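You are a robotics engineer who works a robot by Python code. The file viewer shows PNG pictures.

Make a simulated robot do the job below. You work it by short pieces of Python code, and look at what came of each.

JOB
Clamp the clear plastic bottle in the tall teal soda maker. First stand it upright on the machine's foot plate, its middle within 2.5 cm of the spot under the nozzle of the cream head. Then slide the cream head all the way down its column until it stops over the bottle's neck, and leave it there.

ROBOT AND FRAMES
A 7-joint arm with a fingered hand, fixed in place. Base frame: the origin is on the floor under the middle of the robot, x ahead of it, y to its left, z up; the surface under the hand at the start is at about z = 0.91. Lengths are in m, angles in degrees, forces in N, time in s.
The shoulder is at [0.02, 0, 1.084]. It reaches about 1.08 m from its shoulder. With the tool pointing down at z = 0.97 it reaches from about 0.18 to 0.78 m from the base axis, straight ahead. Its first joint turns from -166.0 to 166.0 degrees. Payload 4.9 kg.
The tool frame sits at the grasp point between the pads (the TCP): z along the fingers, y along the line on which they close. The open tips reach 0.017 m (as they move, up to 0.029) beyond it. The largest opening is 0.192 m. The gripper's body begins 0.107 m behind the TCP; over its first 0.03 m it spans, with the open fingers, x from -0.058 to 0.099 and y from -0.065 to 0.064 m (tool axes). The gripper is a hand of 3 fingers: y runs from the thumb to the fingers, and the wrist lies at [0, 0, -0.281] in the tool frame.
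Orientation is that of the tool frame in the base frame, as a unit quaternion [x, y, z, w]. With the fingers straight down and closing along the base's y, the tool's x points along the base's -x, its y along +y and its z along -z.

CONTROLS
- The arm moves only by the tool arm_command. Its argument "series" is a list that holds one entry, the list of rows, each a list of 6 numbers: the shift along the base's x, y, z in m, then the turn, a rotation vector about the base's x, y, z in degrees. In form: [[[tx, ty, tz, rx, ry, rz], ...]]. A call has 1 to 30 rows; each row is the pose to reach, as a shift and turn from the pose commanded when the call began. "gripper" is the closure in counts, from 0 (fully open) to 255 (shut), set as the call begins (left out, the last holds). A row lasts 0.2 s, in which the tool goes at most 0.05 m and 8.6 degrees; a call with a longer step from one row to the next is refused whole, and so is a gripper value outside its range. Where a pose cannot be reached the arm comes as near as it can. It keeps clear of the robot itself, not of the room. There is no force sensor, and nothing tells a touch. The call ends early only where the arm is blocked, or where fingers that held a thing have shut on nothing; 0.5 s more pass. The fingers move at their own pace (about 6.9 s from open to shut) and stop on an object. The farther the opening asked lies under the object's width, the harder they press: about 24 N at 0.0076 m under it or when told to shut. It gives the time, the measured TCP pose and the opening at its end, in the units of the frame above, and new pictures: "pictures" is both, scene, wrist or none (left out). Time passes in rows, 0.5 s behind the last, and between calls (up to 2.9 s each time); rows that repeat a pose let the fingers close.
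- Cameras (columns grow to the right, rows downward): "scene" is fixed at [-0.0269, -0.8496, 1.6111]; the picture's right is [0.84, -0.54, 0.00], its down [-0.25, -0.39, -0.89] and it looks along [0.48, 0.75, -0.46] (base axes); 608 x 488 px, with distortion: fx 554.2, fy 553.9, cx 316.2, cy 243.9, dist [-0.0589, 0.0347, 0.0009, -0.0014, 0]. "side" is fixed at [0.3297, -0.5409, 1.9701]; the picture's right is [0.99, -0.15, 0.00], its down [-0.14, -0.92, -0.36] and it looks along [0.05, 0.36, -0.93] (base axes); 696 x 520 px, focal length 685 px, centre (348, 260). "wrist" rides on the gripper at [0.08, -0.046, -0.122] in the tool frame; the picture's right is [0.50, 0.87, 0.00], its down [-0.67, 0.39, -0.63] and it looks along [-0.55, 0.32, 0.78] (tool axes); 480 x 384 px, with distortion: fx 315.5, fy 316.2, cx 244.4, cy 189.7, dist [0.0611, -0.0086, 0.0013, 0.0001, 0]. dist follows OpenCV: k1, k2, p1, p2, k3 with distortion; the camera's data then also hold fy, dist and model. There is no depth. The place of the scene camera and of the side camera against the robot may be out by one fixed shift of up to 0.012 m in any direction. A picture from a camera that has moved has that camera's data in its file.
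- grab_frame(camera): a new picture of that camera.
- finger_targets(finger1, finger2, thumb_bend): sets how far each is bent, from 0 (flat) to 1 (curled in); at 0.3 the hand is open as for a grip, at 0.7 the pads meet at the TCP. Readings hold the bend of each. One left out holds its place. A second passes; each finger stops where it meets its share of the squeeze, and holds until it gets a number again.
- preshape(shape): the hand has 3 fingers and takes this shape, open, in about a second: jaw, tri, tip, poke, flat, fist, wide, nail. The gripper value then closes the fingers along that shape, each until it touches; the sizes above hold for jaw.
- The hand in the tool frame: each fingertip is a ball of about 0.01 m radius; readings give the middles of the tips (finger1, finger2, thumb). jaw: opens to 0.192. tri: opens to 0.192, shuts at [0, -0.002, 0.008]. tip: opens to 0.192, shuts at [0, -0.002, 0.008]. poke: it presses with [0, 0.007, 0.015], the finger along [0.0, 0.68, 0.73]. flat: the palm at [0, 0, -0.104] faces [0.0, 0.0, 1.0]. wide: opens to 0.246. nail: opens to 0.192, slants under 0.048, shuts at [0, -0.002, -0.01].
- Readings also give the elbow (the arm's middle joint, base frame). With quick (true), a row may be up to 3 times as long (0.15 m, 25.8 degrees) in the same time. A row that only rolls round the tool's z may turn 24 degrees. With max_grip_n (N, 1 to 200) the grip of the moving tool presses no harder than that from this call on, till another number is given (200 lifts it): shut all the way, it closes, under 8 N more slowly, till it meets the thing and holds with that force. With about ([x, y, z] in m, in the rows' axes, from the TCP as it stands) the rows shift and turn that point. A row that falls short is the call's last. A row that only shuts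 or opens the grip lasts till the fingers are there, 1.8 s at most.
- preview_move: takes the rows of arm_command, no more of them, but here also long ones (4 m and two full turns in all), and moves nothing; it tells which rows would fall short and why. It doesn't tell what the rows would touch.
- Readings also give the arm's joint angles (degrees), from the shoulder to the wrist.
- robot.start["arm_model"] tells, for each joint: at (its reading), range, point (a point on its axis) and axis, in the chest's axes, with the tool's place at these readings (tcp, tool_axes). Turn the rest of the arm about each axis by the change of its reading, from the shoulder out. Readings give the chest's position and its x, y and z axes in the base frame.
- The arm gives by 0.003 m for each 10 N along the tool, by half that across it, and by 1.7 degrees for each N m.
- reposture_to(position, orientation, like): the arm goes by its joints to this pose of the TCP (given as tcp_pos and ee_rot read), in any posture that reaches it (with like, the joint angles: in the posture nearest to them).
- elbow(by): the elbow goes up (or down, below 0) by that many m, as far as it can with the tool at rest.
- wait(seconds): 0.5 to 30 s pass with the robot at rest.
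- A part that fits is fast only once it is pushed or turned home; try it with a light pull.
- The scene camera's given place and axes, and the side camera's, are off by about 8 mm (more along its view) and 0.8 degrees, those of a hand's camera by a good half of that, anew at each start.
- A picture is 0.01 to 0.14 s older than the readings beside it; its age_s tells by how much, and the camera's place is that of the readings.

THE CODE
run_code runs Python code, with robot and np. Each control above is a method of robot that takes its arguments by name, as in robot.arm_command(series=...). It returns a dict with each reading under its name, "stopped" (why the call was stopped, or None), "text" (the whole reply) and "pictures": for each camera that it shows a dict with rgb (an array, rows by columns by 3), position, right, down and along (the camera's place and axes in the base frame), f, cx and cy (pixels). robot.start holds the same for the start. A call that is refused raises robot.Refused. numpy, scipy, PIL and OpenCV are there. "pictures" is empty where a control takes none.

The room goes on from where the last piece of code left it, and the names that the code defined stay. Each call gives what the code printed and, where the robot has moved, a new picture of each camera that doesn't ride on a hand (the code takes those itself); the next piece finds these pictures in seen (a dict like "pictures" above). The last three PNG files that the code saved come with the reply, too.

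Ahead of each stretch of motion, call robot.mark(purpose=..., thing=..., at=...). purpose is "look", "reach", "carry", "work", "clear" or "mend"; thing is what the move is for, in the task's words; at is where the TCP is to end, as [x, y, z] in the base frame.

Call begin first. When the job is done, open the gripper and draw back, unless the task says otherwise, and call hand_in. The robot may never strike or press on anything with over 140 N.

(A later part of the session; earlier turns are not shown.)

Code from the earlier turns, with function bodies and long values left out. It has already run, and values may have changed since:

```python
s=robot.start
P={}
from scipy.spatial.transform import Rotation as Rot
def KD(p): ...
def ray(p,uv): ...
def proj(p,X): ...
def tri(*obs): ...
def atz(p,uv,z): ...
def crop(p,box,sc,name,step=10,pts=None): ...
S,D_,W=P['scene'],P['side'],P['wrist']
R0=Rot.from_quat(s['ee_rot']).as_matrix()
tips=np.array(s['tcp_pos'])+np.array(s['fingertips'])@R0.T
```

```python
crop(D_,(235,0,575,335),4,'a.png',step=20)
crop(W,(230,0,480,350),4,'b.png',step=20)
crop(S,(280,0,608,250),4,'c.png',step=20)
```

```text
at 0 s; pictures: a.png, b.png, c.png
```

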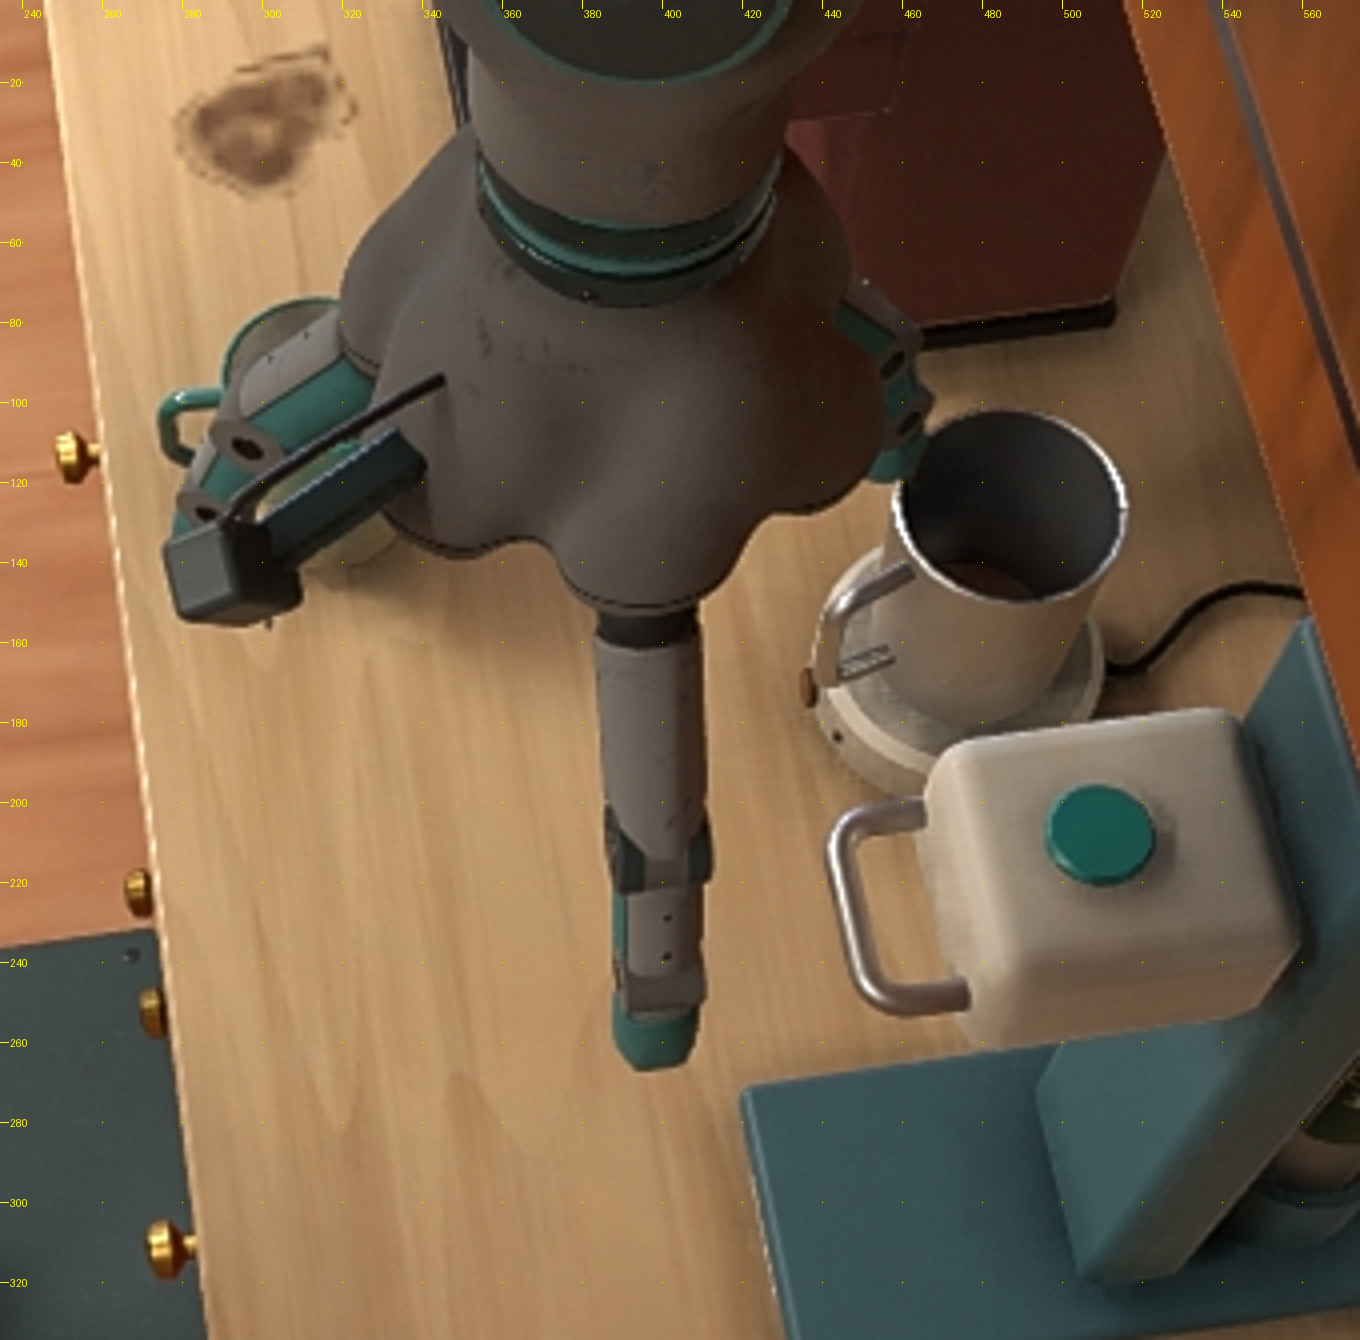

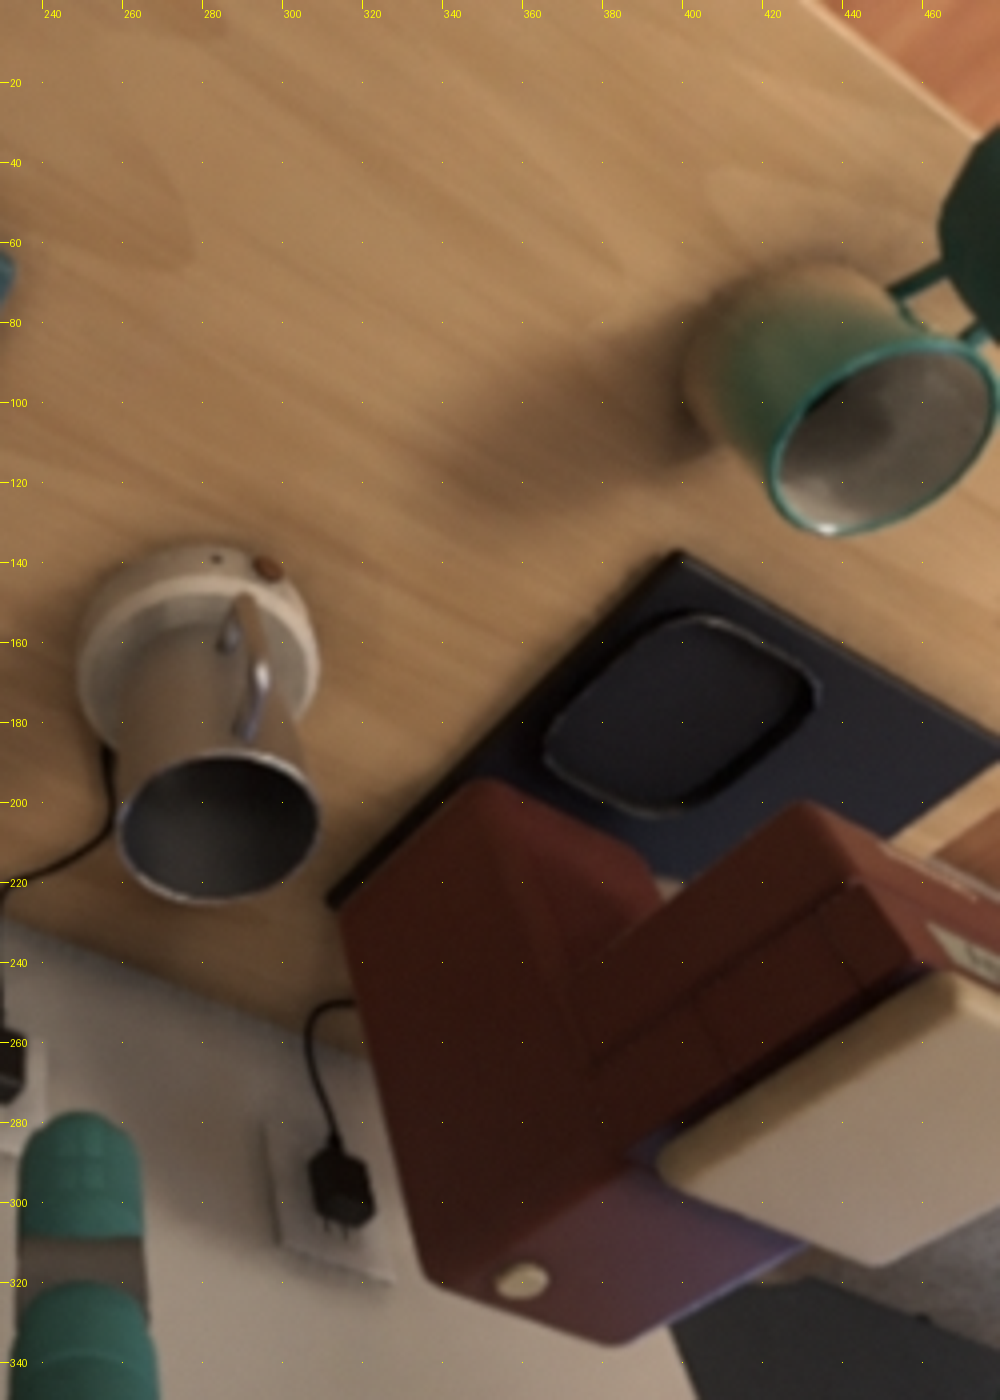

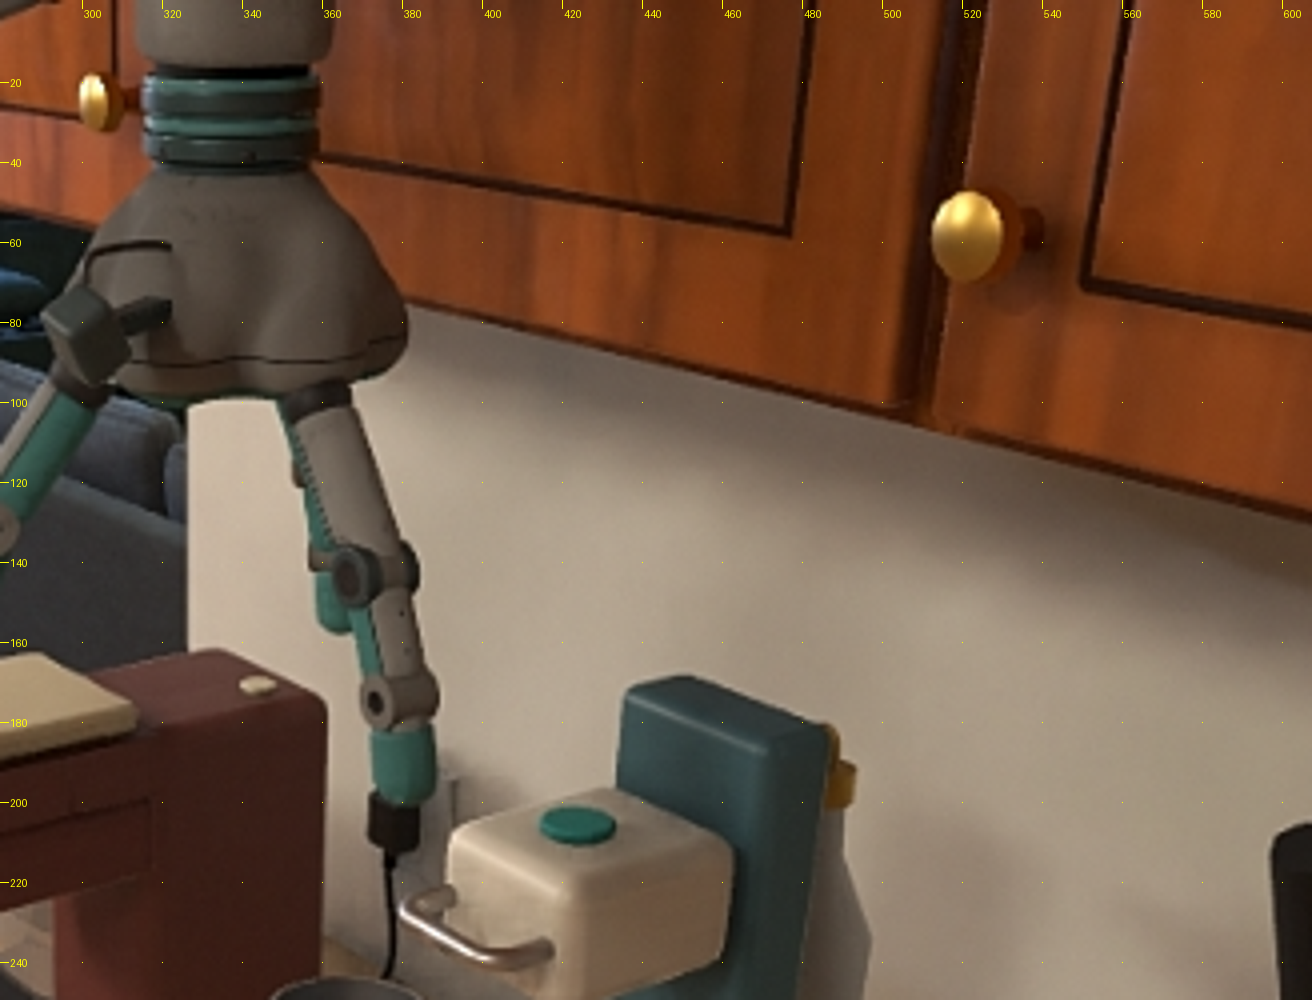

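```python
from scipy.optimize import least_squares
# views: name -> (camera, picture, toolR)
V={'S':('scene',S,None),'D':('side',D_,None),'W':('wrist',W,R0)}
def adj(p,d):
    B=np.stack([p['right'],p['down'],p['along']],1)
    U,_,Vt=np.linalg.svd(B);B=U@Vt
    q=dict(p);B2=B@Rot.from_rotvec(d[3:]).as_matrix()
    q['position']=p['position']+B@d[:3];q['right'],q['down'],q['along']=B2.T
    return q
pts={
'button':{'S':(424,205.2),'D':(509.8,207.7),'W':(129.3,219.7)},
'noz':{'S':(418.3,266),'W':(157.3,151.5)},
'FL':{'S':(366,367),'D':(420.5,272),'W':(232.5,66.5)},
'FR':{'S':(407.5,405),'D':(434.5,345),'W':(164,26.5)},
'neck':{'S':(412.5,386),'D':(374.5,429.7)},
'ocorner':{'S':(435.5,456),'D':(425,421)},
'led':{'S':(350.6,315.6),'D':(443.8,183.6),'W':(283.6,139.2)},
'fbtn':{'S':(340.7,311.6),'D':(436,171.3),'W':(296.3,141.5)},
'jug':{'S':(366.5,253),'D':(487,126),'W':(284.3,206.2)},
'mug':{'S':(232.8,279.8),'W':(450.5,108.4)},
'cbtn':{'S':(344,170.5),'W':(360,320)},
'ccorner':{'S':(265,294),'W':(399,138)},
'k1':{'S':(175.5,346),'D':(252.3,113.5)},
'k2':{'S':(209.7,436.6),'D':(269,222.7)},
'k3':{'S':(221,456.8),'D':(272.5,252.5)},
'k4':{'S':(252.7,464.3),'D':(275.5,311.5)},
'stain':{'S':(197.5,277),'D':(298,32.3)},
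'hR':{'S':(416.5,236.7),'D':(476.5,247.8),'W':(121.5,151.5)},
'hL':{'S':(391.5,223.3),'D':(466,202.7),'W':(185.3,179)},
'cabc':{'S':(477,58.3),'D':(594,170.5)},
'cabc2':{'S':(550.6,71.2),'D':(640,312.5)},
'th1':{'S':(380,152.8),'D':(401.2,228.9)},
'th2':{'S':(381.4,162.3),'D':(401.2,238.5)},
'fj1':{'S':(276.6,131.6),'D':(296.2,111.3)},
'fj2':{'S':(268,158),'D':(285.7,127.7)},
}
ax=np.array([0.2899,0.9571,0]);ch=np.array([0.0,0,1.0843])
caps=[(ch+[0.02,0,0.0002],{'S':(62.5,359.7),'D':(72,212)}),
      (ch+[0.0528,-0.01,0.1778],{'S':(61.7,254.5),'D':(46.3,148)}),
      (ch+[0.0824,-0.0189,0.3604],{'S':(57.5,126.3)})]
known=[(tips[0],{'S':(265.3,172.5)},1.5),(tips[1],{'S':(364.5,152),'W':(249,290)},2),(tips[2],{'S':(380.5,193.5),'D':(398,258)},1.5)]
extra=[]
def solve():
    global CAL,X,res
    names=list(pts)
    X0=[tri(*[(V[v][1],uv) for v,uv in pts[n].items()])[0] for n in names]
    x0=np.r_[np.zeros(18),0.08,np.ravel(X0)]
    ci={'scene':0,'side':6,'wrist':12}
    def f(x):
        C={v:adj(V[v][1],x[ci[V[v][0]]:ci[V[v][0]]+6]) for v in V}
        r=[]
        for k,(sp,sr) in zip((0,6,12),((.008,.012),(.008,.012),(.004,.007))):
            r+=list(x[k:k+3]/sp)+list(x[k+3:k+6]/sr)
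        Xs=dict(zip(names,x[19:].reshape(-1,3)))
        for n in names:
            for v,uv in pts[n].items(): r+=list((proj(C[v],Xs[n])[0]-uv)/0.7)
        for c,o in caps:
            for v,uv in o.items(): r+=list((proj(C[v],c-ax*x[18])[0]-uv)/1.5)
        for c,o,sg in known:
            for v,uv in o.items(): r+=list((proj(C[v],c)[0]-uv)/sg)
        r+=[(Xs['FL'][2]-Xs['FR'][2])/.001,(Xs['hL'][2]-Xs['hR'][2])/.001,(Xs['k1'][2]-Xs['k4'][2])/.001,(Xs['cabc'][2]-Xs['cabc2'][2])/.001,(Xs['stain'][2]-.91)/.005]
        return np.array(r)
    res=least_squares(f,x0,loss='soft_l1',x_scale=0.01)
    x=res.x;CAL={c:x[i:i+6] for c,i in ci.items()};X=dict(zip(names,x[19:].reshape(-1,3)))
    for c in CAL: print(c,CAL[c][:3].round(4),np.degrees(CAL[c][3:]).round(2))
    print('w',x[18],'cost',res.cost,'max',np.abs(res.fun).max())
    for n in X: print(n,X[n].round(4),[ (proj(adj(V[v][1],CAL[V[v][0]]),X[n])[0]-uv).round(1).tolist() for v,uv in pts[n].items()])
    print(res.fun[-25:].round(1))
solve()
```

```text
scene [ 0.004  -0.0153 -0.0016] [ 0.56 -0.74  0.14]
side [ 0.0037 -0.0018 -0.013 ] [0.41 0.18 0.05]
wrist [-0.002  -0.0022  0.003 ] [-0.03 -0.19  0.3 ]
w 0.0578267203858256 cost 14.36080166518666 max 2.1282398814120795
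button [ 0.57   -0.2304  1.2742] [[0.1, -0.3], [0.1, 0.2], [0.1, -0.1]]
noz [ 0.5701 -0.2298  1.16  ] [[0.4, -0.2], [0.2, -0.2]]
FL [ 0.5135 -0.1674  0.9202] [[0.1, 0.2], [-0.2, 0.4], [0.3, 0.5]]
FR [ 0.5134 -0.2917  0.92  ] [[-0.2, -0.2], [0.3, -0.3], [-0.2, -0.4]]
neck [ 0.3836 -0.4347  1.1305] [[0.9, 0.1], [-0.5, -0.3]]
ocorner [ 0.4753 -0.4069  0.9202] [[-0.0, -0.0], [0.0, 0.0]]
led [ 0.5829 -0.0155  0.93  ] [[-0.0, -0.0], [0.0, 0.0], [0.0, -0.0]]
fbtn [0.5745 0.0102 0.9295] [[0.2, -0.1], [0.1, 0.2], [0.4, -0.1]]
jug [0.6398 0.0097 1.0593] [[-0.1, 0.1], [-0.1, 0.1], [-0.1, 0.3]]
mug [0.3776 0.1469 1.0075] [[-0.3, -0.1], [-0.2, 0.0]]
cbtn [0.7204 0.2159 1.1745] [[0.0, -0.0], [0.0, -0.0]]
ccorner [0.474  0.1887 0.9162] [[-0.2, -0.0], [-0.1, 0.0]]
k1 [0.2613 0.267  0.7963] [[-0.2, 0.2], [0.2, -0.0]]
k2 [0.2612 0.0869 0.6511] [[-0.4, -0.1], [0.3, 0.2]]
k3 [0.2605 0.0185 0.6492] [[-0.1, -0.0], [0.1, 0.1]]
k4 [ 0.2614 -0.1595  0.7962] [[-0.2, -0.2], [0.1, 0.2]]
stain [0.3726 0.3616 0.9101] [[1.5, 0.2], [-0.6, -0.3]]
hR [ 0.5308 -0.2597  1.2383] [[-0.3, 0.2], [-0.0, 0.0], [-0.1, 0.2]]
hL [ 0.5309 -0.1991  1.2384] [[0.7, 0.2], [-0.3, -0.6], [-0.1, -0.1]]
cabc [ 0.5607 -0.3165  1.5171] [[-0.5, 0.0], [0.2, 0.1]]
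cabc2 [ 0.561  -0.4322  1.5169] [[-0.1, -0.1], [0.0, 0.0]]
th1 [ 0.4218 -0.2945  1.4048] [[-0.1, -0.0], [0.1, 0.0]]
th2 [ 0.4217 -0.299   1.3929] [[0.2, 0.0], [-0.1, -0.1]]
fj1 [ 0.341  -0.1596  1.4146] [[0.1, 0.0], [-0.0, -0.0]]
fj2 [ 0.3287 -0.1517  1.3757] [[-0.4, -0.1], [0.2, 0.1]]
[ 0.2 -1.1 -0.1 -1.5 -0.2  0.1 -1.1  0.8 -0.3  0.4  1.2  0.1  0.1  0.2
 -0.2 -0.1  0.4  0.3  0.3 -0.5  0.2  0.   0.1  0.1  0. ]
at 0 s; pictures: none, as the robot has not moved
```

```python
def cal(p,c): return adj(p,CAL[c])
Sc,Dc,Wc=cal(S,'scene'),cal(D_,'side'),cal(W,'wrist')
def circ(c,r,n=40):
    a=np.linspace(0,2*np.pi,n,endpoint=False);return np.array(c)+np.stack([r*np.cos(a),r*np.sin(a),0*a],1)
def atx(p,uv,x):
    o,d=ray(p,uv);return (o+d*(x-o[0])/d[0]).round(4)
def aty(p,uv,y):
    o,d=ray(p,uv);return (o+d*(y-o[1])/d[1]).round(4)
print('bar side',atz(Dc,(444.3,228),1.2383),atz(Dc,(452,228),1.2383),'wrist',atz(Wc,(163,135),1.2383),atz(Wc,(159,144.5),1.2383))
print('col base',atz(Dc,(494,272),.921),atz(Dc,(505,319),.921),atz(Dc,(528,318),.921))
print('col top',tri((Sc,(470,187)),(Dc,(580,221)),(Wc,(52,273))))
print('bottle base',atz(Dc,(370.5,475.3),.909),atz(Dc,(344,450),.909),atz(Dc,(370.5,449),.909))
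for z in (1.06,1.07,1.08): print('shoulder',z,atz(Dc,(372.7,405.3),z),atz(Dc,(342.7,436),z),atz(Dc,(403,436),z))
print('juicer top',tri((Sc,(524,349)),(Dc,(514,446))),'edge',atz(Dc,(473,446),1.11))
print('grid',tri((Sc,(512.5,406)),(Dc,(496,456))))
print('knob',tri((Sc,(521,58.5)),(Dc,(600.5,280))))
print('cab corner',tri((Sc,(506,102)),(Dc,(593,249))))
bx,by=0.383,-0.4347
m=np.vstack([circ((bx,by,1.1305),.02),circ((bx,by,1.11),.02),circ((bx,by,1.07),.0385),circ((bx,by,1.0),.0385),circ((bx,by,.909),.0385)])
crop(S,(350,350,470,488),7,'a.png',pts=proj(Sc,m))
crop(D_,(330,390,440,490),9,'b.png',pts=proj(Dc,m))
```

```text
bar side [ 0.4984 -0.2289  1.2383] [ 0.5075 -0.2303  1.2383] wrist [ 0.4966 -0.2339  1.2383] [ 0.5073 -0.2336  1.2383]
col base [ 0.6344 -0.1851  0.921 ] [ 0.6336 -0.2669  0.921 ] [ 0.6708 -0.2708  0.921 ]
col top (array([ 0.6309, -0.2702,  1.3056]), [0.0009, 0.001, 0.0001])
bottle base [ 0.3807 -0.4721  0.909 ] [ 0.3467 -0.4298  0.909 ] [ 0.3868 -0.4343  0.909 ]
shoulder 1.06 [ 0.3912 -0.3943  1.06  ] [ 0.3457 -0.428   1.06  ] [ 0.4242 -0.4398  1.06  ]
shoulder 1.07 [ 0.3906 -0.3959  1.07  ] [ 0.3456 -0.4293  1.07  ] [ 0.4232 -0.4409  1.07  ]
shoulder 1.08 [ 0.39   -0.3976  1.08  ] [ 0.3454 -0.4305  1.08  ] [ 0.4222 -0.4421  1.08  ]
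juicer top (array([ 0.5416, -0.4809,  1.1546]), [0.0003, 0.0003]) edge [ 0.5029 -0.4702  1.11  ]
grid (array([ 0.541 , -0.482 ,  1.0521]), [0.0004, 0.0004])
knob (array([ 0.5344, -0.4084,  1.5302]), [0.0003, 0.0003])
cab corner (array([ 0.5658, -0.3654,  1.468 ]), [0.0037, 0.0037])
at 0 s; pictures: a.png, b.png
```

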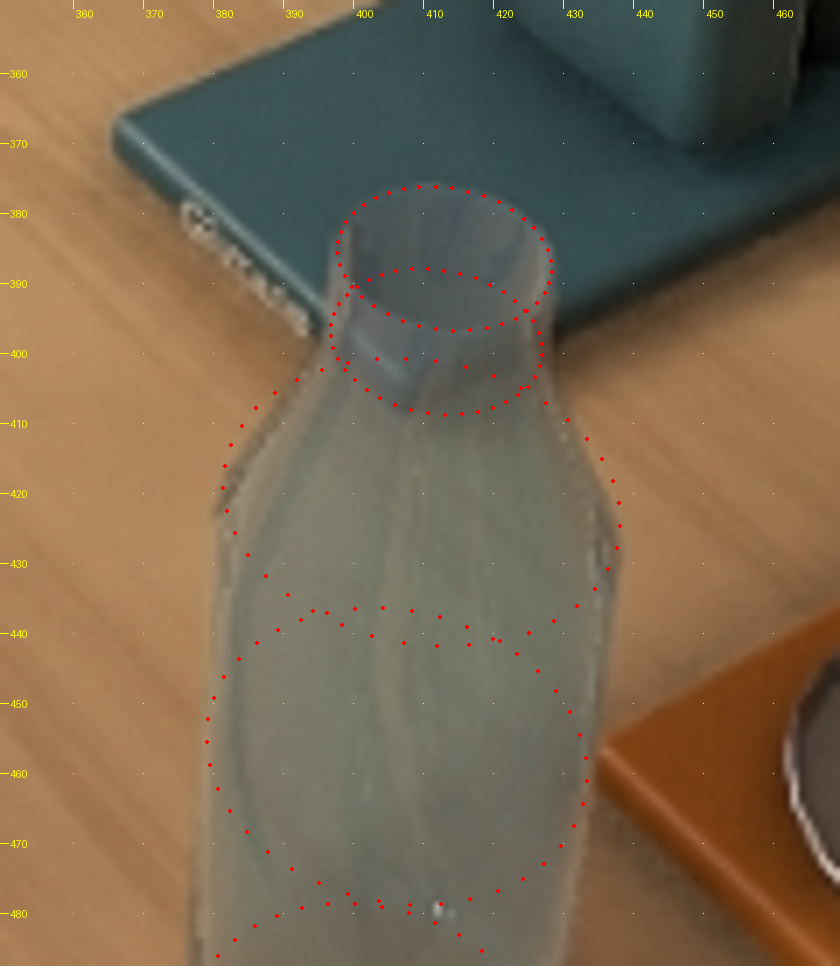

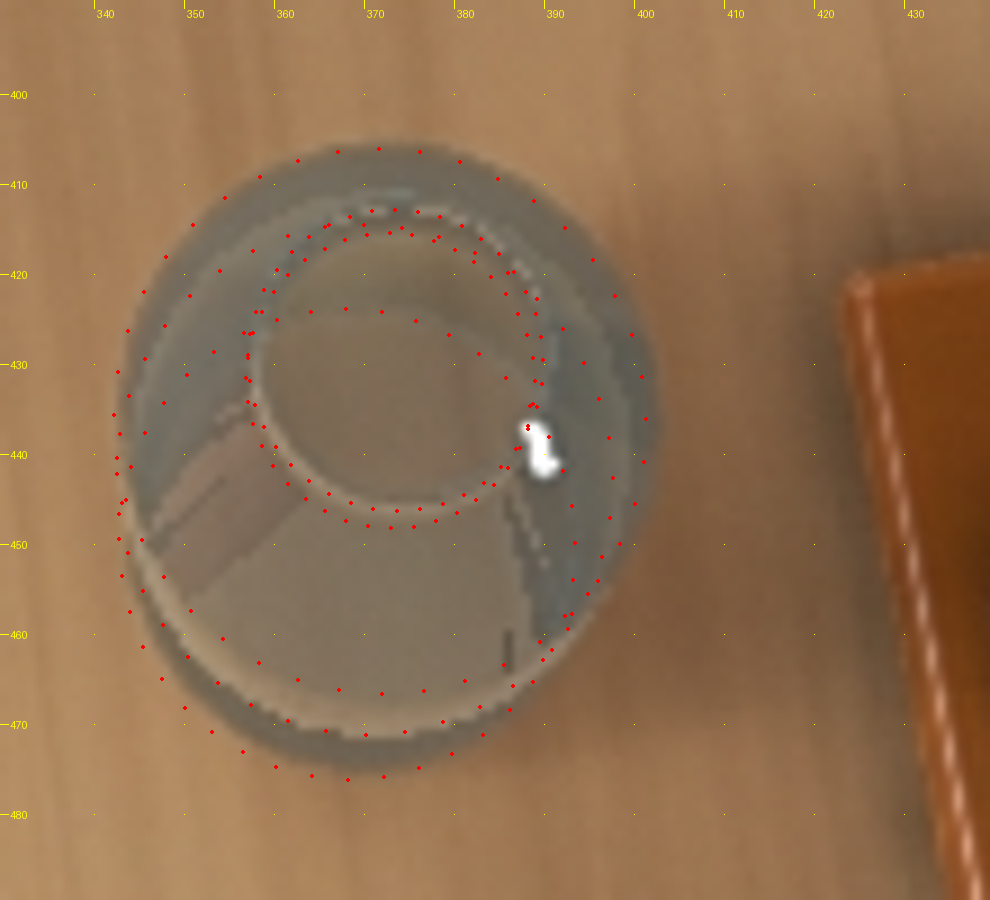

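```python
am=s['arm_model'];q0=np.array(am['at']);chp=np.array([0,0,1.0843])
def fk(q,full=False):
    T=np.eye(4);J=[]
    for i in range(7):
        p=np.array(am['point'][i]);a=np.array(am['axis'][i]);a=a/np.linalg.norm(a)
        J.append((T@np.r_[p,1])[:3]+chp)
        Rm=Rot.from_rotvec(a*np.radians(q[i]-q0[i])).as_matrix();M=np.eye(4);M[:3,:3]=Rm;M[:3,3]=p-Rm@p;T=T@M
    p=(T@np.r_[am['tcp'],1])[:3]+chp;Rm=T[:3,:3]@np.array(am['tool_axes']).T
    return (p,Rm,np.array(J)) if full else (p,Rm)
lo,hi=np.array(am['range']).T
def ik(p,Rm,qi):
    def f(q):
        a,b=fk(q);return np.r_[(a-p)*1000,np.degrees(Rot.from_matrix(b@Rm.T).as_rotvec())*5,(q-qi)*0.01]
    r=least_squares(f,np.clip(qi,lo+.1,hi-.1),bounds=(lo,hi));return r.x,np.abs(r.fun[:6]).max()
def ori(yaw,pitch,roll=0):
    # tool z forward at yaw, pitched down; roll 0: tool y to the left, tool x down
    B=np.array([[0,0,1],[0,1,0],[-1,0,0.]])
    return Rot.from_euler('ZY',[yaw,pitch],degrees=True).as_matrix()@B@Rot.from_euler('z',roll,degrees=True).as_matrix()
print(ori(0,90).round(2))
for nm,a,b in [('cam centre',(301,83),(292,143)),('cam corner',(290,78),(276,136)),('c2',(296.5,83),(279,153))]:
    x,e=tri((Sc,a),(Dc,b));print(nm,R0.T@(x-s['tcp_pos']),e)
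off=np.array([0,-0.029,0.01])
qi=np.array([45,-20,70,130,0,-70,-90.])
for nm,c,yaw,pit,back in [('pre',(0.384,-0.434,1.03),-47,12,.07),('grasp',(0.384,-0.434,1.005),-47,12,0),('preplace',(0.45,-0.23,1.027),-15,12,0),('place',(0.57,-0.23,1.017),-10,12,0),('back',(0.57,-0.23,1.017),-10,12,.11)]:
    Rm=ori(yaw,pit);p=np.array(c)-Rm@off-Rm[:,2]*back
    q,e=ik(p,Rm,qi);print(nm,p.round(3),q.round(0),round(e,2),fk(q,True)[2][[3,5]].round(3).tolist())
for z in (1.238,1.16):
    q,e=ik(np.array([.495,-.23,z]),ori(0,15,90),qi);print(q.round(0),e)
```

```text
[[-1.  0.  0.]
 [ 0.  1.  0.]
 [-0.  0. -1.]]
cam centre [ 0.0894 -0.0508 -0.1397] [0.0001, 0.0001]
cam corner [ 0.1018 -0.0461 -0.1462] [0.0004, 0.0004]
c2 [ 0.101  -0.06   -0.1423] [0.0002, 0.0002]
pre [ 0.352 -0.357  1.047] [  31.  -40.   36.  141.   27.  -37. -109.] 0.0 [[-0.058, 0.046, 1.406], [0.164, -0.156, 1.105]]
grasp [ 0.399 -0.407  1.007] [  34.  -28.   48.  124.   19.  -44. -101.] 0.0 [[0.034, -0.009, 1.4], [0.211, -0.206, 1.066]]
preplace [ 0.448 -0.199  1.029] [ 19. -43.  41. 146.  -6. -42. -86.] 0.0 [[-0.067, 0.03, 1.399], [0.182, -0.128, 1.088]]
place [ 0.565 -0.2    1.019] [ 17. -27.  51. 122.  -9. -44. -85.] 0.0 [[0.044, -0.007, 1.395], [0.295, -0.152, 1.078]]
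back [ 0.459 -0.181  1.042] [ 21. -44.  40. 146. -16. -41. -80.] 0.0 [[-0.072, 0.035, 1.398], [0.189, -0.133, 1.1]]
[ 47. -35.  20. 134. -83. -45.  65.] 0.009117702041592948
[ 44. -32.  23. 139. -70. -46.  48.] 0.007638939397586587
at 0 s; pictures: none, as the robot has not moved
```

```python
def box(lo_,hi_):
    lo_,hi_=np.array(lo_),np.array(hi_)
    return lambda p: np.linalg.norm(np.maximum(0,np.maximum(lo_-p,p-hi_)),axis=-1)
def cyl(c,r,z0,z1):
    return lambda p: np.hypot(np.maximum(0,np.linalg.norm(p[...,:2]-c,axis=-1)-r),np.maximum(0,np.maximum(z0-p[...,2],p[...,2]-z1)))
OB={'counter':box((.275,-2,0),(1,.5,.91)),'plate':box((.512,-.293,.9),(.77,-.166,.922)),'col':box((.63,-.273,.9),(.68,-.186,1.31)),
'head':box((.528,-.275,1.2),(.63,-.185,1.276)),'handle':box((.497,-.266,1.232),(.53,-.193,1.244)),'jbase':box((.47,-.56,.9),(.68,-.405,.922)),
'jdisc':cyl((.541,-.481),.06,.9,1.16),'cab':box((.53,-2,1.46),(1,1,2.2)),'frother':cyl((.64,.01),.07,.9,1.06),'mug':cyl((.378,.147),.08,.9,1.01)}
def bottle(c,z0=.909):
    a,b,d=cyl(c,.039,z0,z0+.16),cyl(c,.03,z0,z0+.185),cyl(c,.021,z0,z0+.222)
    return lambda p: np.minimum(np.minimum(a(p),b(p)),d(p))
def handpts(rf,rt):
    L=[]
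    for d,r in (((.866,.5),rf),((-.866,.5),rf),((0,-1),rt)):
        zt=0.008+0.012*(1-((r-.058)/.048)**2)
        ch_=np.array([(.045,-.12),(.045+.7*(r-.045),-.058+zt-.008),(r,zt-.027),(r,zt)])
        for i in range(3):
            for t in np.linspace(0,1,5):
                a=ch_[i]*(1-t)+ch_[i+1]*t;L.append([d[0]*a[0],d[1]*a[0],a[1],(.014,.012,.0105)[i]])
    L+=[[.089,-.051,-.139,.022]]
    for a in np.linspace(0,2*np.pi,12,endpoint=False): L.append([.045*np.cos(a),.045*np.sin(a),-.128,.024])
    L+=[[0,0,-.17,.05],[0,0,-.22,.045],[0,0,-.281,.06]]
    return np.array(L)
def clear(p,Rm,rf,rt,ob):
    H=handpts(rf,rt);w=p+H[:,:3]@Rm.T
    d={k:float((f(w)-H[:,3]).min()) for k,f in ob.items()}
    return [(k,round(d[k],3)) for k in sorted(d,key=d.get)[:3]]
BC=np.array([.384,-.434])
Rg=ori(-40,12);pg=np.r_[BC,1.005]-Rg@off
ppre=pg-Rg[:,2]*.075+[0,0,.02]
qpre,e=ik(ppre,Rg,np.array([40,-38,45,135,0,-35,-90.]));print(qpre.round(1),e,ppre)
ob=dict(OB,bottle=bottle(BC))
def rows_of(path,p0,Rm0): return [[*map(float,p-p0),*map(float,np.degrees(Rot.from_matrix(Rm@Rm0.T).as_rotvec()))] for p,Rm in path]
N=20
path=[fk(q0+(qpre-q0)*(3*t*t-2*t**3)) for t in np.arange(1,N+1)/N]
for p,Rm in path: print(p.round(3),round(np.degrees(np.arcsin(-Rm[2,2]))),clear(p,Rm,.04,.106,ob),clear(p,Rm,.106,.106,ob)[:1])
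print(robot.preview_move(series=[rows_of(path,np.array(s['tcp_pos']),R0)])['text'])
```

```text
[ 40.4 -46.2  41.5 143.8  -0.6 -37.1 -89.6] 0.00029534768491989993 [ 0.33894996 -0.35834171  1.04267249]
[ 0.424 -0.195  1.355] 89 [('cab', 0.038), ('head', 0.082), ('handle', 0.092)] [('cab', 0.036)]
[ 0.431 -0.201  1.346] 88 [('cab', 0.034), ('head', 0.07), ('handle', 0.08)] [('cab', 0.034)]
[ 0.441 -0.211  1.332] 85 [('cab', 0.03), ('head', 0.054), ('handle', 0.064)] [('cab', 0.03)]
[ 0.453 -0.224  1.314] 82 [('cab', 0.027), ('head', 0.033), ('handle', 0.046)] [('cab', 0.027)]
[ 0.466 -0.24   1.292] 78 [('head', 0.013), ('handle', 0.026), ('cab', 0.033)] [('head', 0.014)]
[ 0.477 -0.258  1.268] 73 [('head', -0.0), ('handle', 0.004), ('cab', 0.049)] [('head', -0.004)]
[ 0.486 -0.277  1.241] 68 [('handle', -0.011), ('head', -0.01), ('cab', 0.069)] [('head', -0.011)]
[ 0.491 -0.297  1.214] 63 [('head', -0.002), ('handle', 0.003), ('jdisc', 0.065)] [('head', -0.012)]
[ 0.491 -0.316  1.187] 57 [('handle', 0.012), ('head', 0.015), ('jdisc', 0.042)] [('head', -0.012)]
[ 0.486 -0.333  1.162] 51 [('handle', 0.023), ('jdisc', 0.032), ('head', 0.033)] [('head', 0.004)]
[ 0.477 -0.347  1.138] 45 [('bottle', 0.021), ('jdisc', 0.04), ('handle', 0.042)] [('bottle', 0.021)]
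[ 0.462 -0.358  1.116] 39 [('bottle', -0.007), ('jdisc', 0.056), ('handle', 0.066)] [('bottle', -0.007)]
[ 0.445 -0.366  1.098] 34 [('bottle', -0.012), ('jdisc', 0.058), ('handle', 0.094)] [('bottle', -0.012)]
[ 0.425 -0.37   1.082] 29 [('bottle', -0.011), ('jdisc', 0.065), ('counter', 0.121)] [('bottle', -0.011)]
[ 0.404 -0.37   1.069] 24 [('bottle', -0.005), ('jdisc', 0.078), ('counter', 0.109)] [('bottle', -0.005)]
[ 0.384 -0.369  1.059] 20 [('bottle', 0.013), ('jdisc', 0.094), ('counter', 0.099)] [('bottle', 0.013)]
[ 0.366 -0.365  1.052] 17 [('bottle', 0.022), ('counter', 0.092), ('jdisc', 0.111)] [('bottle', 0.031)]
[ 0.352 -0.362  1.047] 14 [('bottle', 0.022), ('counter', 0.088), ('jdisc', 0.125)] [('counter', 0.035)]
[ 0.342 -0.359  1.044] 13 [('bottle', 0.025), ('counter', 0.085), ('jdisc', 0.135)] [('counter', 0.032)]
[ 0.339 -0.358  1.043] 12 [('bottle', 0.027), ('counter', 0.084), ('jbase', 0.138)] [('counter', 0.031)]
every row is in reach
fingertips at the last pose, as now bent (base frame): [[0.365, -0.309, 0.953], [0.394, -0.334, 1.131], [0.277, -0.443, 1.042]]
at 0 s; pictures: scene, side
```

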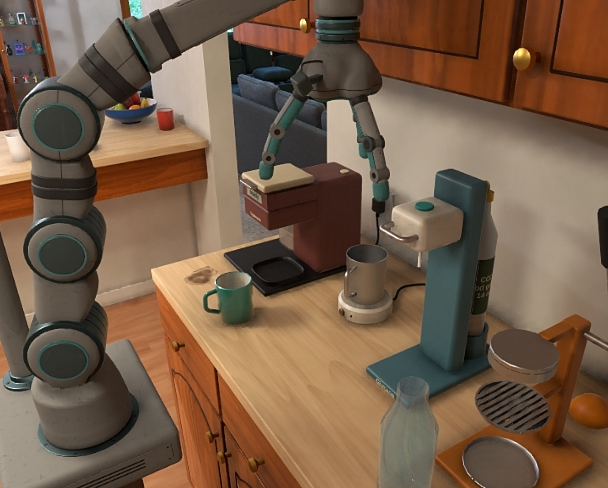

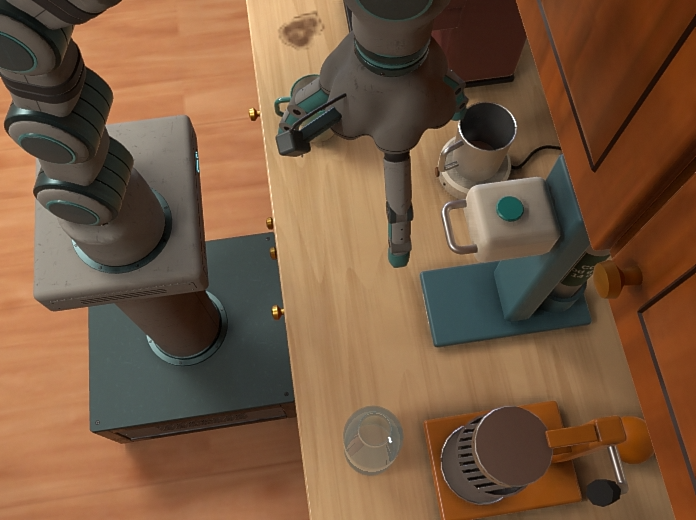

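```python
def inplane_yaw(p):
    d=p[:2]-[.02,0];return np.degrees(np.arctan2(d[1],d[0])+np.arcsin(.0683/np.linalg.norm(d)))
p0=np.array(s['tcp_pos']);print(inplane_yaw(p0),inplane_yaw(ppre))
sm=lambda t:3*t*t-2*t**3
ppre=pg-Rg[:,2]*.07+[0,0,.025]
def approach(N=18):
    path=[]
    mid=(p0+ppre)/2+[-.03,.025,0]
    for t in sm(np.arange(1,N+1)/N):
        p=(1-t)**2*p0+2*t*(1-t)*mid+t*t*ppre
        y=inplane_yaw(p)+t*(-40-inplane_yaw(ppre))
        path.append((p,ori(y,90+(12-90)*t,inplane_yaw(p0)*(1-t))))
    return path
path=approach();q=q0
print(np.degrees(Rot.from_matrix(path[0][1]@R0.T).as_rotvec()))
for p,Rm in path:
    q,e=ik(p,Rm,q);print(p.round(3),q.round(0),round(e,2),clear(p,Rm,.04,.106,ob)[:2],clear(p,Rm,.106,.106,ob)[:1])
print(robot.preview_move(series=[rows_of(path+[(pg,Rg)],p0,R0)])['text'])
```

```text
-16.99316497026305 -40.14344624621711
[-0.20340116 -0.66506566 -0.32775732]
[ 0.421 -0.195  1.354] [  17.   10.  -13.   72.   -0.  111. -107.] 0.0 [('cab', 0.042), ('head', 0.084)] [('cab', 0.039)]
[ 0.417 -0.198  1.346] [  18.    7.  -13.   76.   -0.  107. -106.] 0.0 [('cab', 0.049), ('head', 0.082)] [('cab', 0.047)]
[ 0.412 -0.203  1.334] [  19.    3.  -12.   82.   -0.  102. -106.] 0.0 [('cab', 0.061), ('handle', 0.078)] [('head', 0.058)]
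[ 0.405 -0.21   1.318] [  20.   -2.  -11.   89.    0.   95. -105.] 0.0 [('handle', 0.07), ('cab', 0.077)] [('head', 0.047)]
[ 0.398 -0.218  1.298] [  21.   -8.  -10.   97.    0.   87. -104.] 0.0 [('handle', 0.063), ('head', 0.08)] [('head', 0.038)]
[ 0.39  -0.228  1.277] [  23.  -14.   -9.  105.    0.   78. -103.] 0.0 [('handle', 0.06), ('head', 0.086)] [('head', 0.034)]
[ 0.382 -0.239  1.253] [  24.  -20.   -8.  113.    0.   68. -101.] 0.0 [('handle', 0.062), ('head', 0.093)] [('handle', 0.03)]
[ 0.374 -0.252  1.228] [  26.  -26.   -6.  122.    0.   58. -100.] 0.0 [('handle', 0.069), ('head', 0.1)] [('handle', 0.024)]
[ 0.367 -0.265  1.202] [ 28. -31.  -5. 130.   0.  47. -99.] 0.0 [('handle', 0.079), ('bottle', 0.088)] [('handle', 0.027)]
[ 0.361 -0.28   1.176] [ 31. -36.  -3. 137.   0.  36. -97.] 0.0 [('bottle', 0.07), ('handle', 0.094)] [('handle', 0.037)]
[ 0.356 -0.294  1.151] [ 33. -39.  -0. 143.   0.  24. -96.] 0.0 [('bottle', 0.058), ('handle', 0.112)] [('handle', 0.05)]
[ 0.352 -0.309  1.127] [ 34. -42.   6. 147.   1.  12. -95.] 0.0 [('bottle', 0.057), ('handle', 0.132)] [('bottle', 0.057)]
[ 0.348 -0.322  1.105] [  36.  -51.   22.  143.    9.    3. -103.] 0.03 [('bottle', 0.053), ('counter', 0.145)] [('bottle', 0.053)]
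[ 0.346 -0.335  1.086] [ 38. -51.  27. 146.  -2. -11. -91.] 0.01 [('bottle', 0.049), ('counter', 0.126)] [('bottle', 0.049)]
[ 0.344 -0.346  1.07 ] [ 39. -49.  32. 146.  -1. -21. -91.] 0.0 [('bottle', 0.045), ('counter', 0.11)] [('bottle', 0.049)]
[ 0.343 -0.354  1.057] [ 40. -47.  36. 145.  -1. -30. -90.] 0.0 [('bottle', 0.033), ('counter', 0.098)] [('counter', 0.045)]
[ 0.343 -0.36   1.049] [ 40. -45.  39. 144.  -1. -35. -90.] 0.0 [('bottle', 0.026), ('counter', 0.091)] [('counter', 0.037)]
[ 0.343 -0.361  1.047] [ 40. -45.  40. 143.  -1. -37. -90.] 0.0 [('bottle', 0.024), ('counter', 0.088)] [('counter', 0.035)]
every row is in reach
fingertips at the last pose, as now bent (base frame): [[0.421, -0.357, 0.917], [0.45, -0.381, 1.095], [0.333, -0.491, 1.006]]
at 0 s; pictures: scene, side
```

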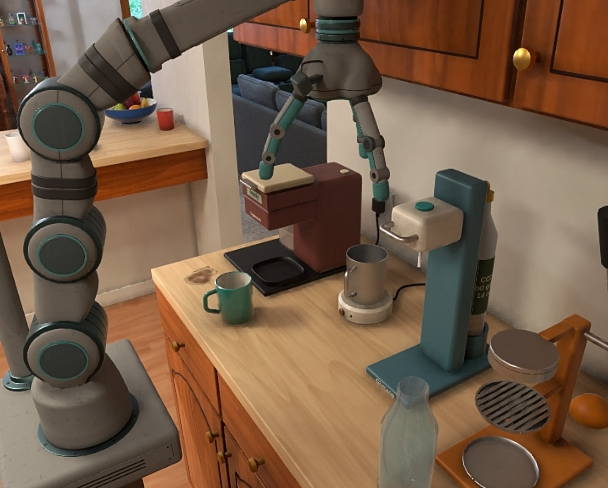

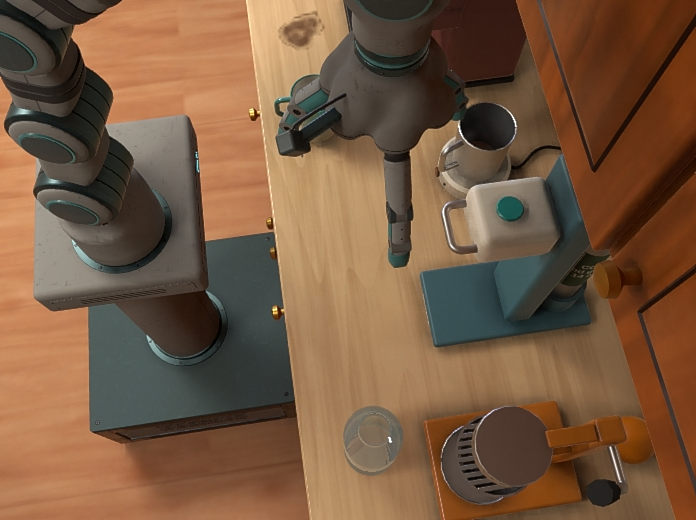

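```python
def show(r):
    print({k:r[k] for k in ('stopped','clock','tcp_pos','ee_rot','opening','bend','fingertips','joint angles') if k in r})
cmd=[p0.copy(),R0.copy()]
def go(path,**kw):
    r=robot.arm_command(series=[rows_of(path,cmd[0],cmd[1])],**kw)
    if r['stopped'] is None: cmd[0],cmd[1]=path[-1][0].copy(),path[-1][1].copy()
    else: print(r['text'])
    show(r)
    print('err',(np.array(r['tcp_pos'])-path[-1][0]).round(4),np.degrees((Rot.from_quat(r['ee_rot'])*Rot.from_matrix(path[-1][1]).inv()).as_rotvec()).round(2))
    return r
robot.mark(purpose='reach',thing='clear plastic bottle',at=pg.round(3).tolist())
r=robot.finger_targets(finger1=0.57,finger2=0.57);show(r)
r=go(path,pictures='wrist')
W1=r['pictures']['wrist'];r1=r
crop(W1,(0,0,480,384),2,'a.png',step=40,pts=proj(cal(W1,'wrist'),np.vstack([circ((*BC,z),rr) for z,rr in((1.1305,.02),(1.06,.039),(1.0,.039))])))
```

```text
{'stopped': None, 'clock': 1.3, 'tcp_pos': [0.4221, -0.1943, 1.357], 'ee_rot': [0.0, 1.0, 0.0, 0.0], 'opening': 0.1281, 'bend': [0.49, 0.49, 0.32], 'fingertips': [[0.0494, 0.0277, 0.0138], [-0.049, 0.028, 0.0143], [-0.0001, -0.106, 0.0085]], 'joint angles': [16.9, 10.9, -13.7, 70.7, 0.0, 112.0, -106.9]}
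{'stopped': None, 'clock': 5.2, 'tcp_pos': [0.3405, -0.3602, 1.0481], 'ee_rot': [0.265, 0.73, -0.216, 0.592], 'opening': 0.1182, 'bend': [0.56, 0.56, 0.32], 'fingertips': [[0.037, 0.0221, 0.008], [-0.0376, 0.0225, 0.0073], [-0.0001, -0.106, 0.0085]], 'joint angles': [40.4, -62.7, 56.4, 137.3, -0.8, -29.0, -89.5]}
err [-0.0022  0.0013  0.0015] [-0.14 -0.03  0.02]
at 5 s; pictures: scene, side, a.png
```

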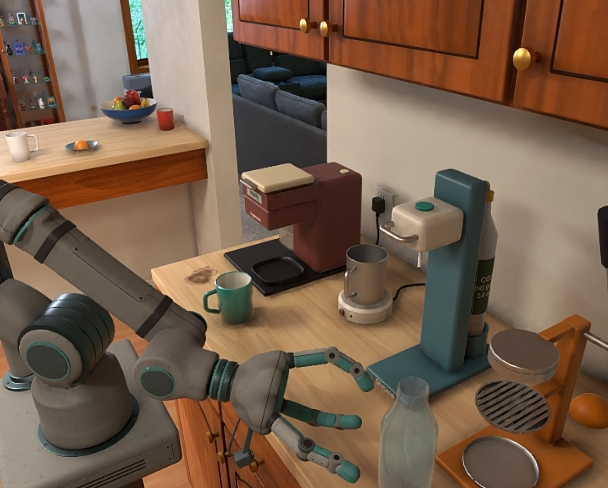

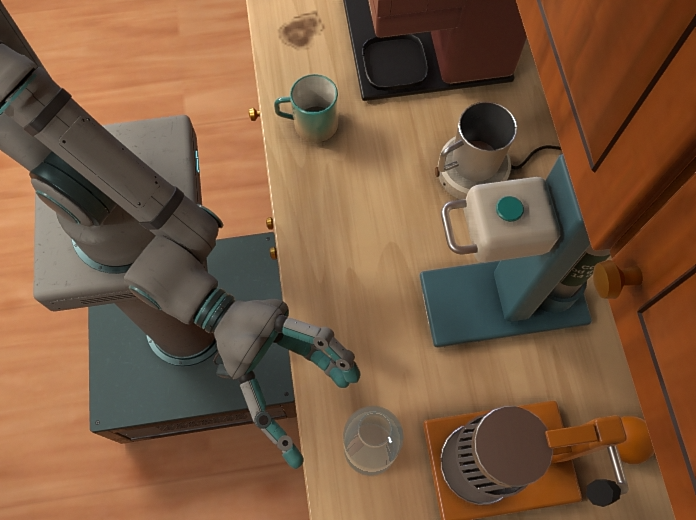

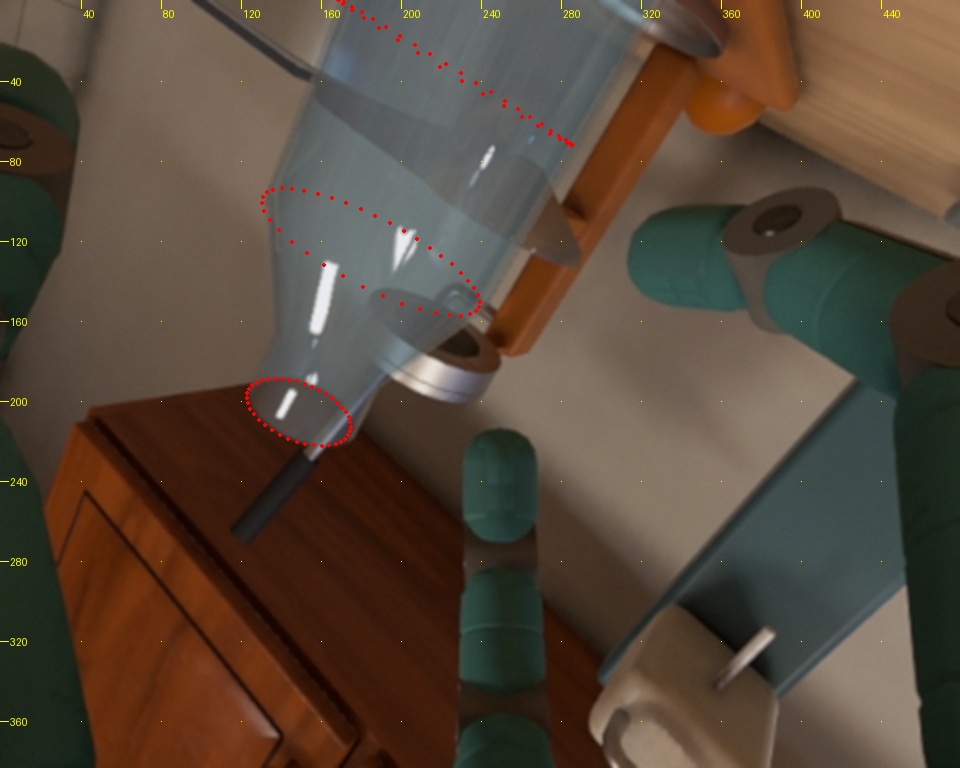

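```python
g=robot.grab_frame(camera='wrist');show(g);W1=g['pictures']['wrist']
print({k:v for k,v in W1.items() if k!='rgb'})
W1c=cal(W1,'wrist')
m=np.vstack([circ((*BC,z),rr) for z,rr in((1.1305,.02),(1.06,.039),(1.0,.039))]+[X['noz'][None]])
crop(W1,(100,0,340,240),4,'a.png',step=20,pts=proj(W1c,m))
crop(W1,(280,270,420,384),7,'b.png',step=10,pts=proj(W1c,m))
def wtips(r): return np.array(r['tcp_pos'])+np.array(r['fingertips'])@Rot.from_quat(r['ee_rot']).as_matrix().T
crop(seen['side'],(200,280,430,490),5,'c.png',pts=proj(Dc,wtips(g)))
print('mast',atz(Sc,(17,381),.911),g['elbow'])
```

```text
{'stopped': None}
{'position': array([ 0.2077, -0.3074,  0.9953]), 'right': array([ 0.4763,  0.7299, -0.4903]), 'down': array([-0.1175,  0.6054,  0.7873]), 'along': array([ 0.8714, -0.3174,  0.374 ]), 'f': 315.5, 'cx': 244.4, 'cy': 189.7, 'fy': 316.2, 'dist': array([ 0.0611, -0.0086,  0.0013,  0.0001,  0.    ]), 'model': 'radial', 'age_s': 0.052}
Traceback (most recent call last):
  File "code13", line 9, in <module>
    crop(seen['side'],(200,280,430,490),5,'c.png',pts=proj(Dc,wtips(g)))
                                                              ~~~~~^^^
  File "code13", line 8, in wtips
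    def wtips(r): return np.array(r['tcp_pos'])+np.array(r['fingertips'])@Rot.from_quat(r['ee_rot']).as_matrix().T
                                  ~^^^^^^^^^^^
KeyError: 'tcp_pos'
at 5 s; pictures: a.png, b.png
```

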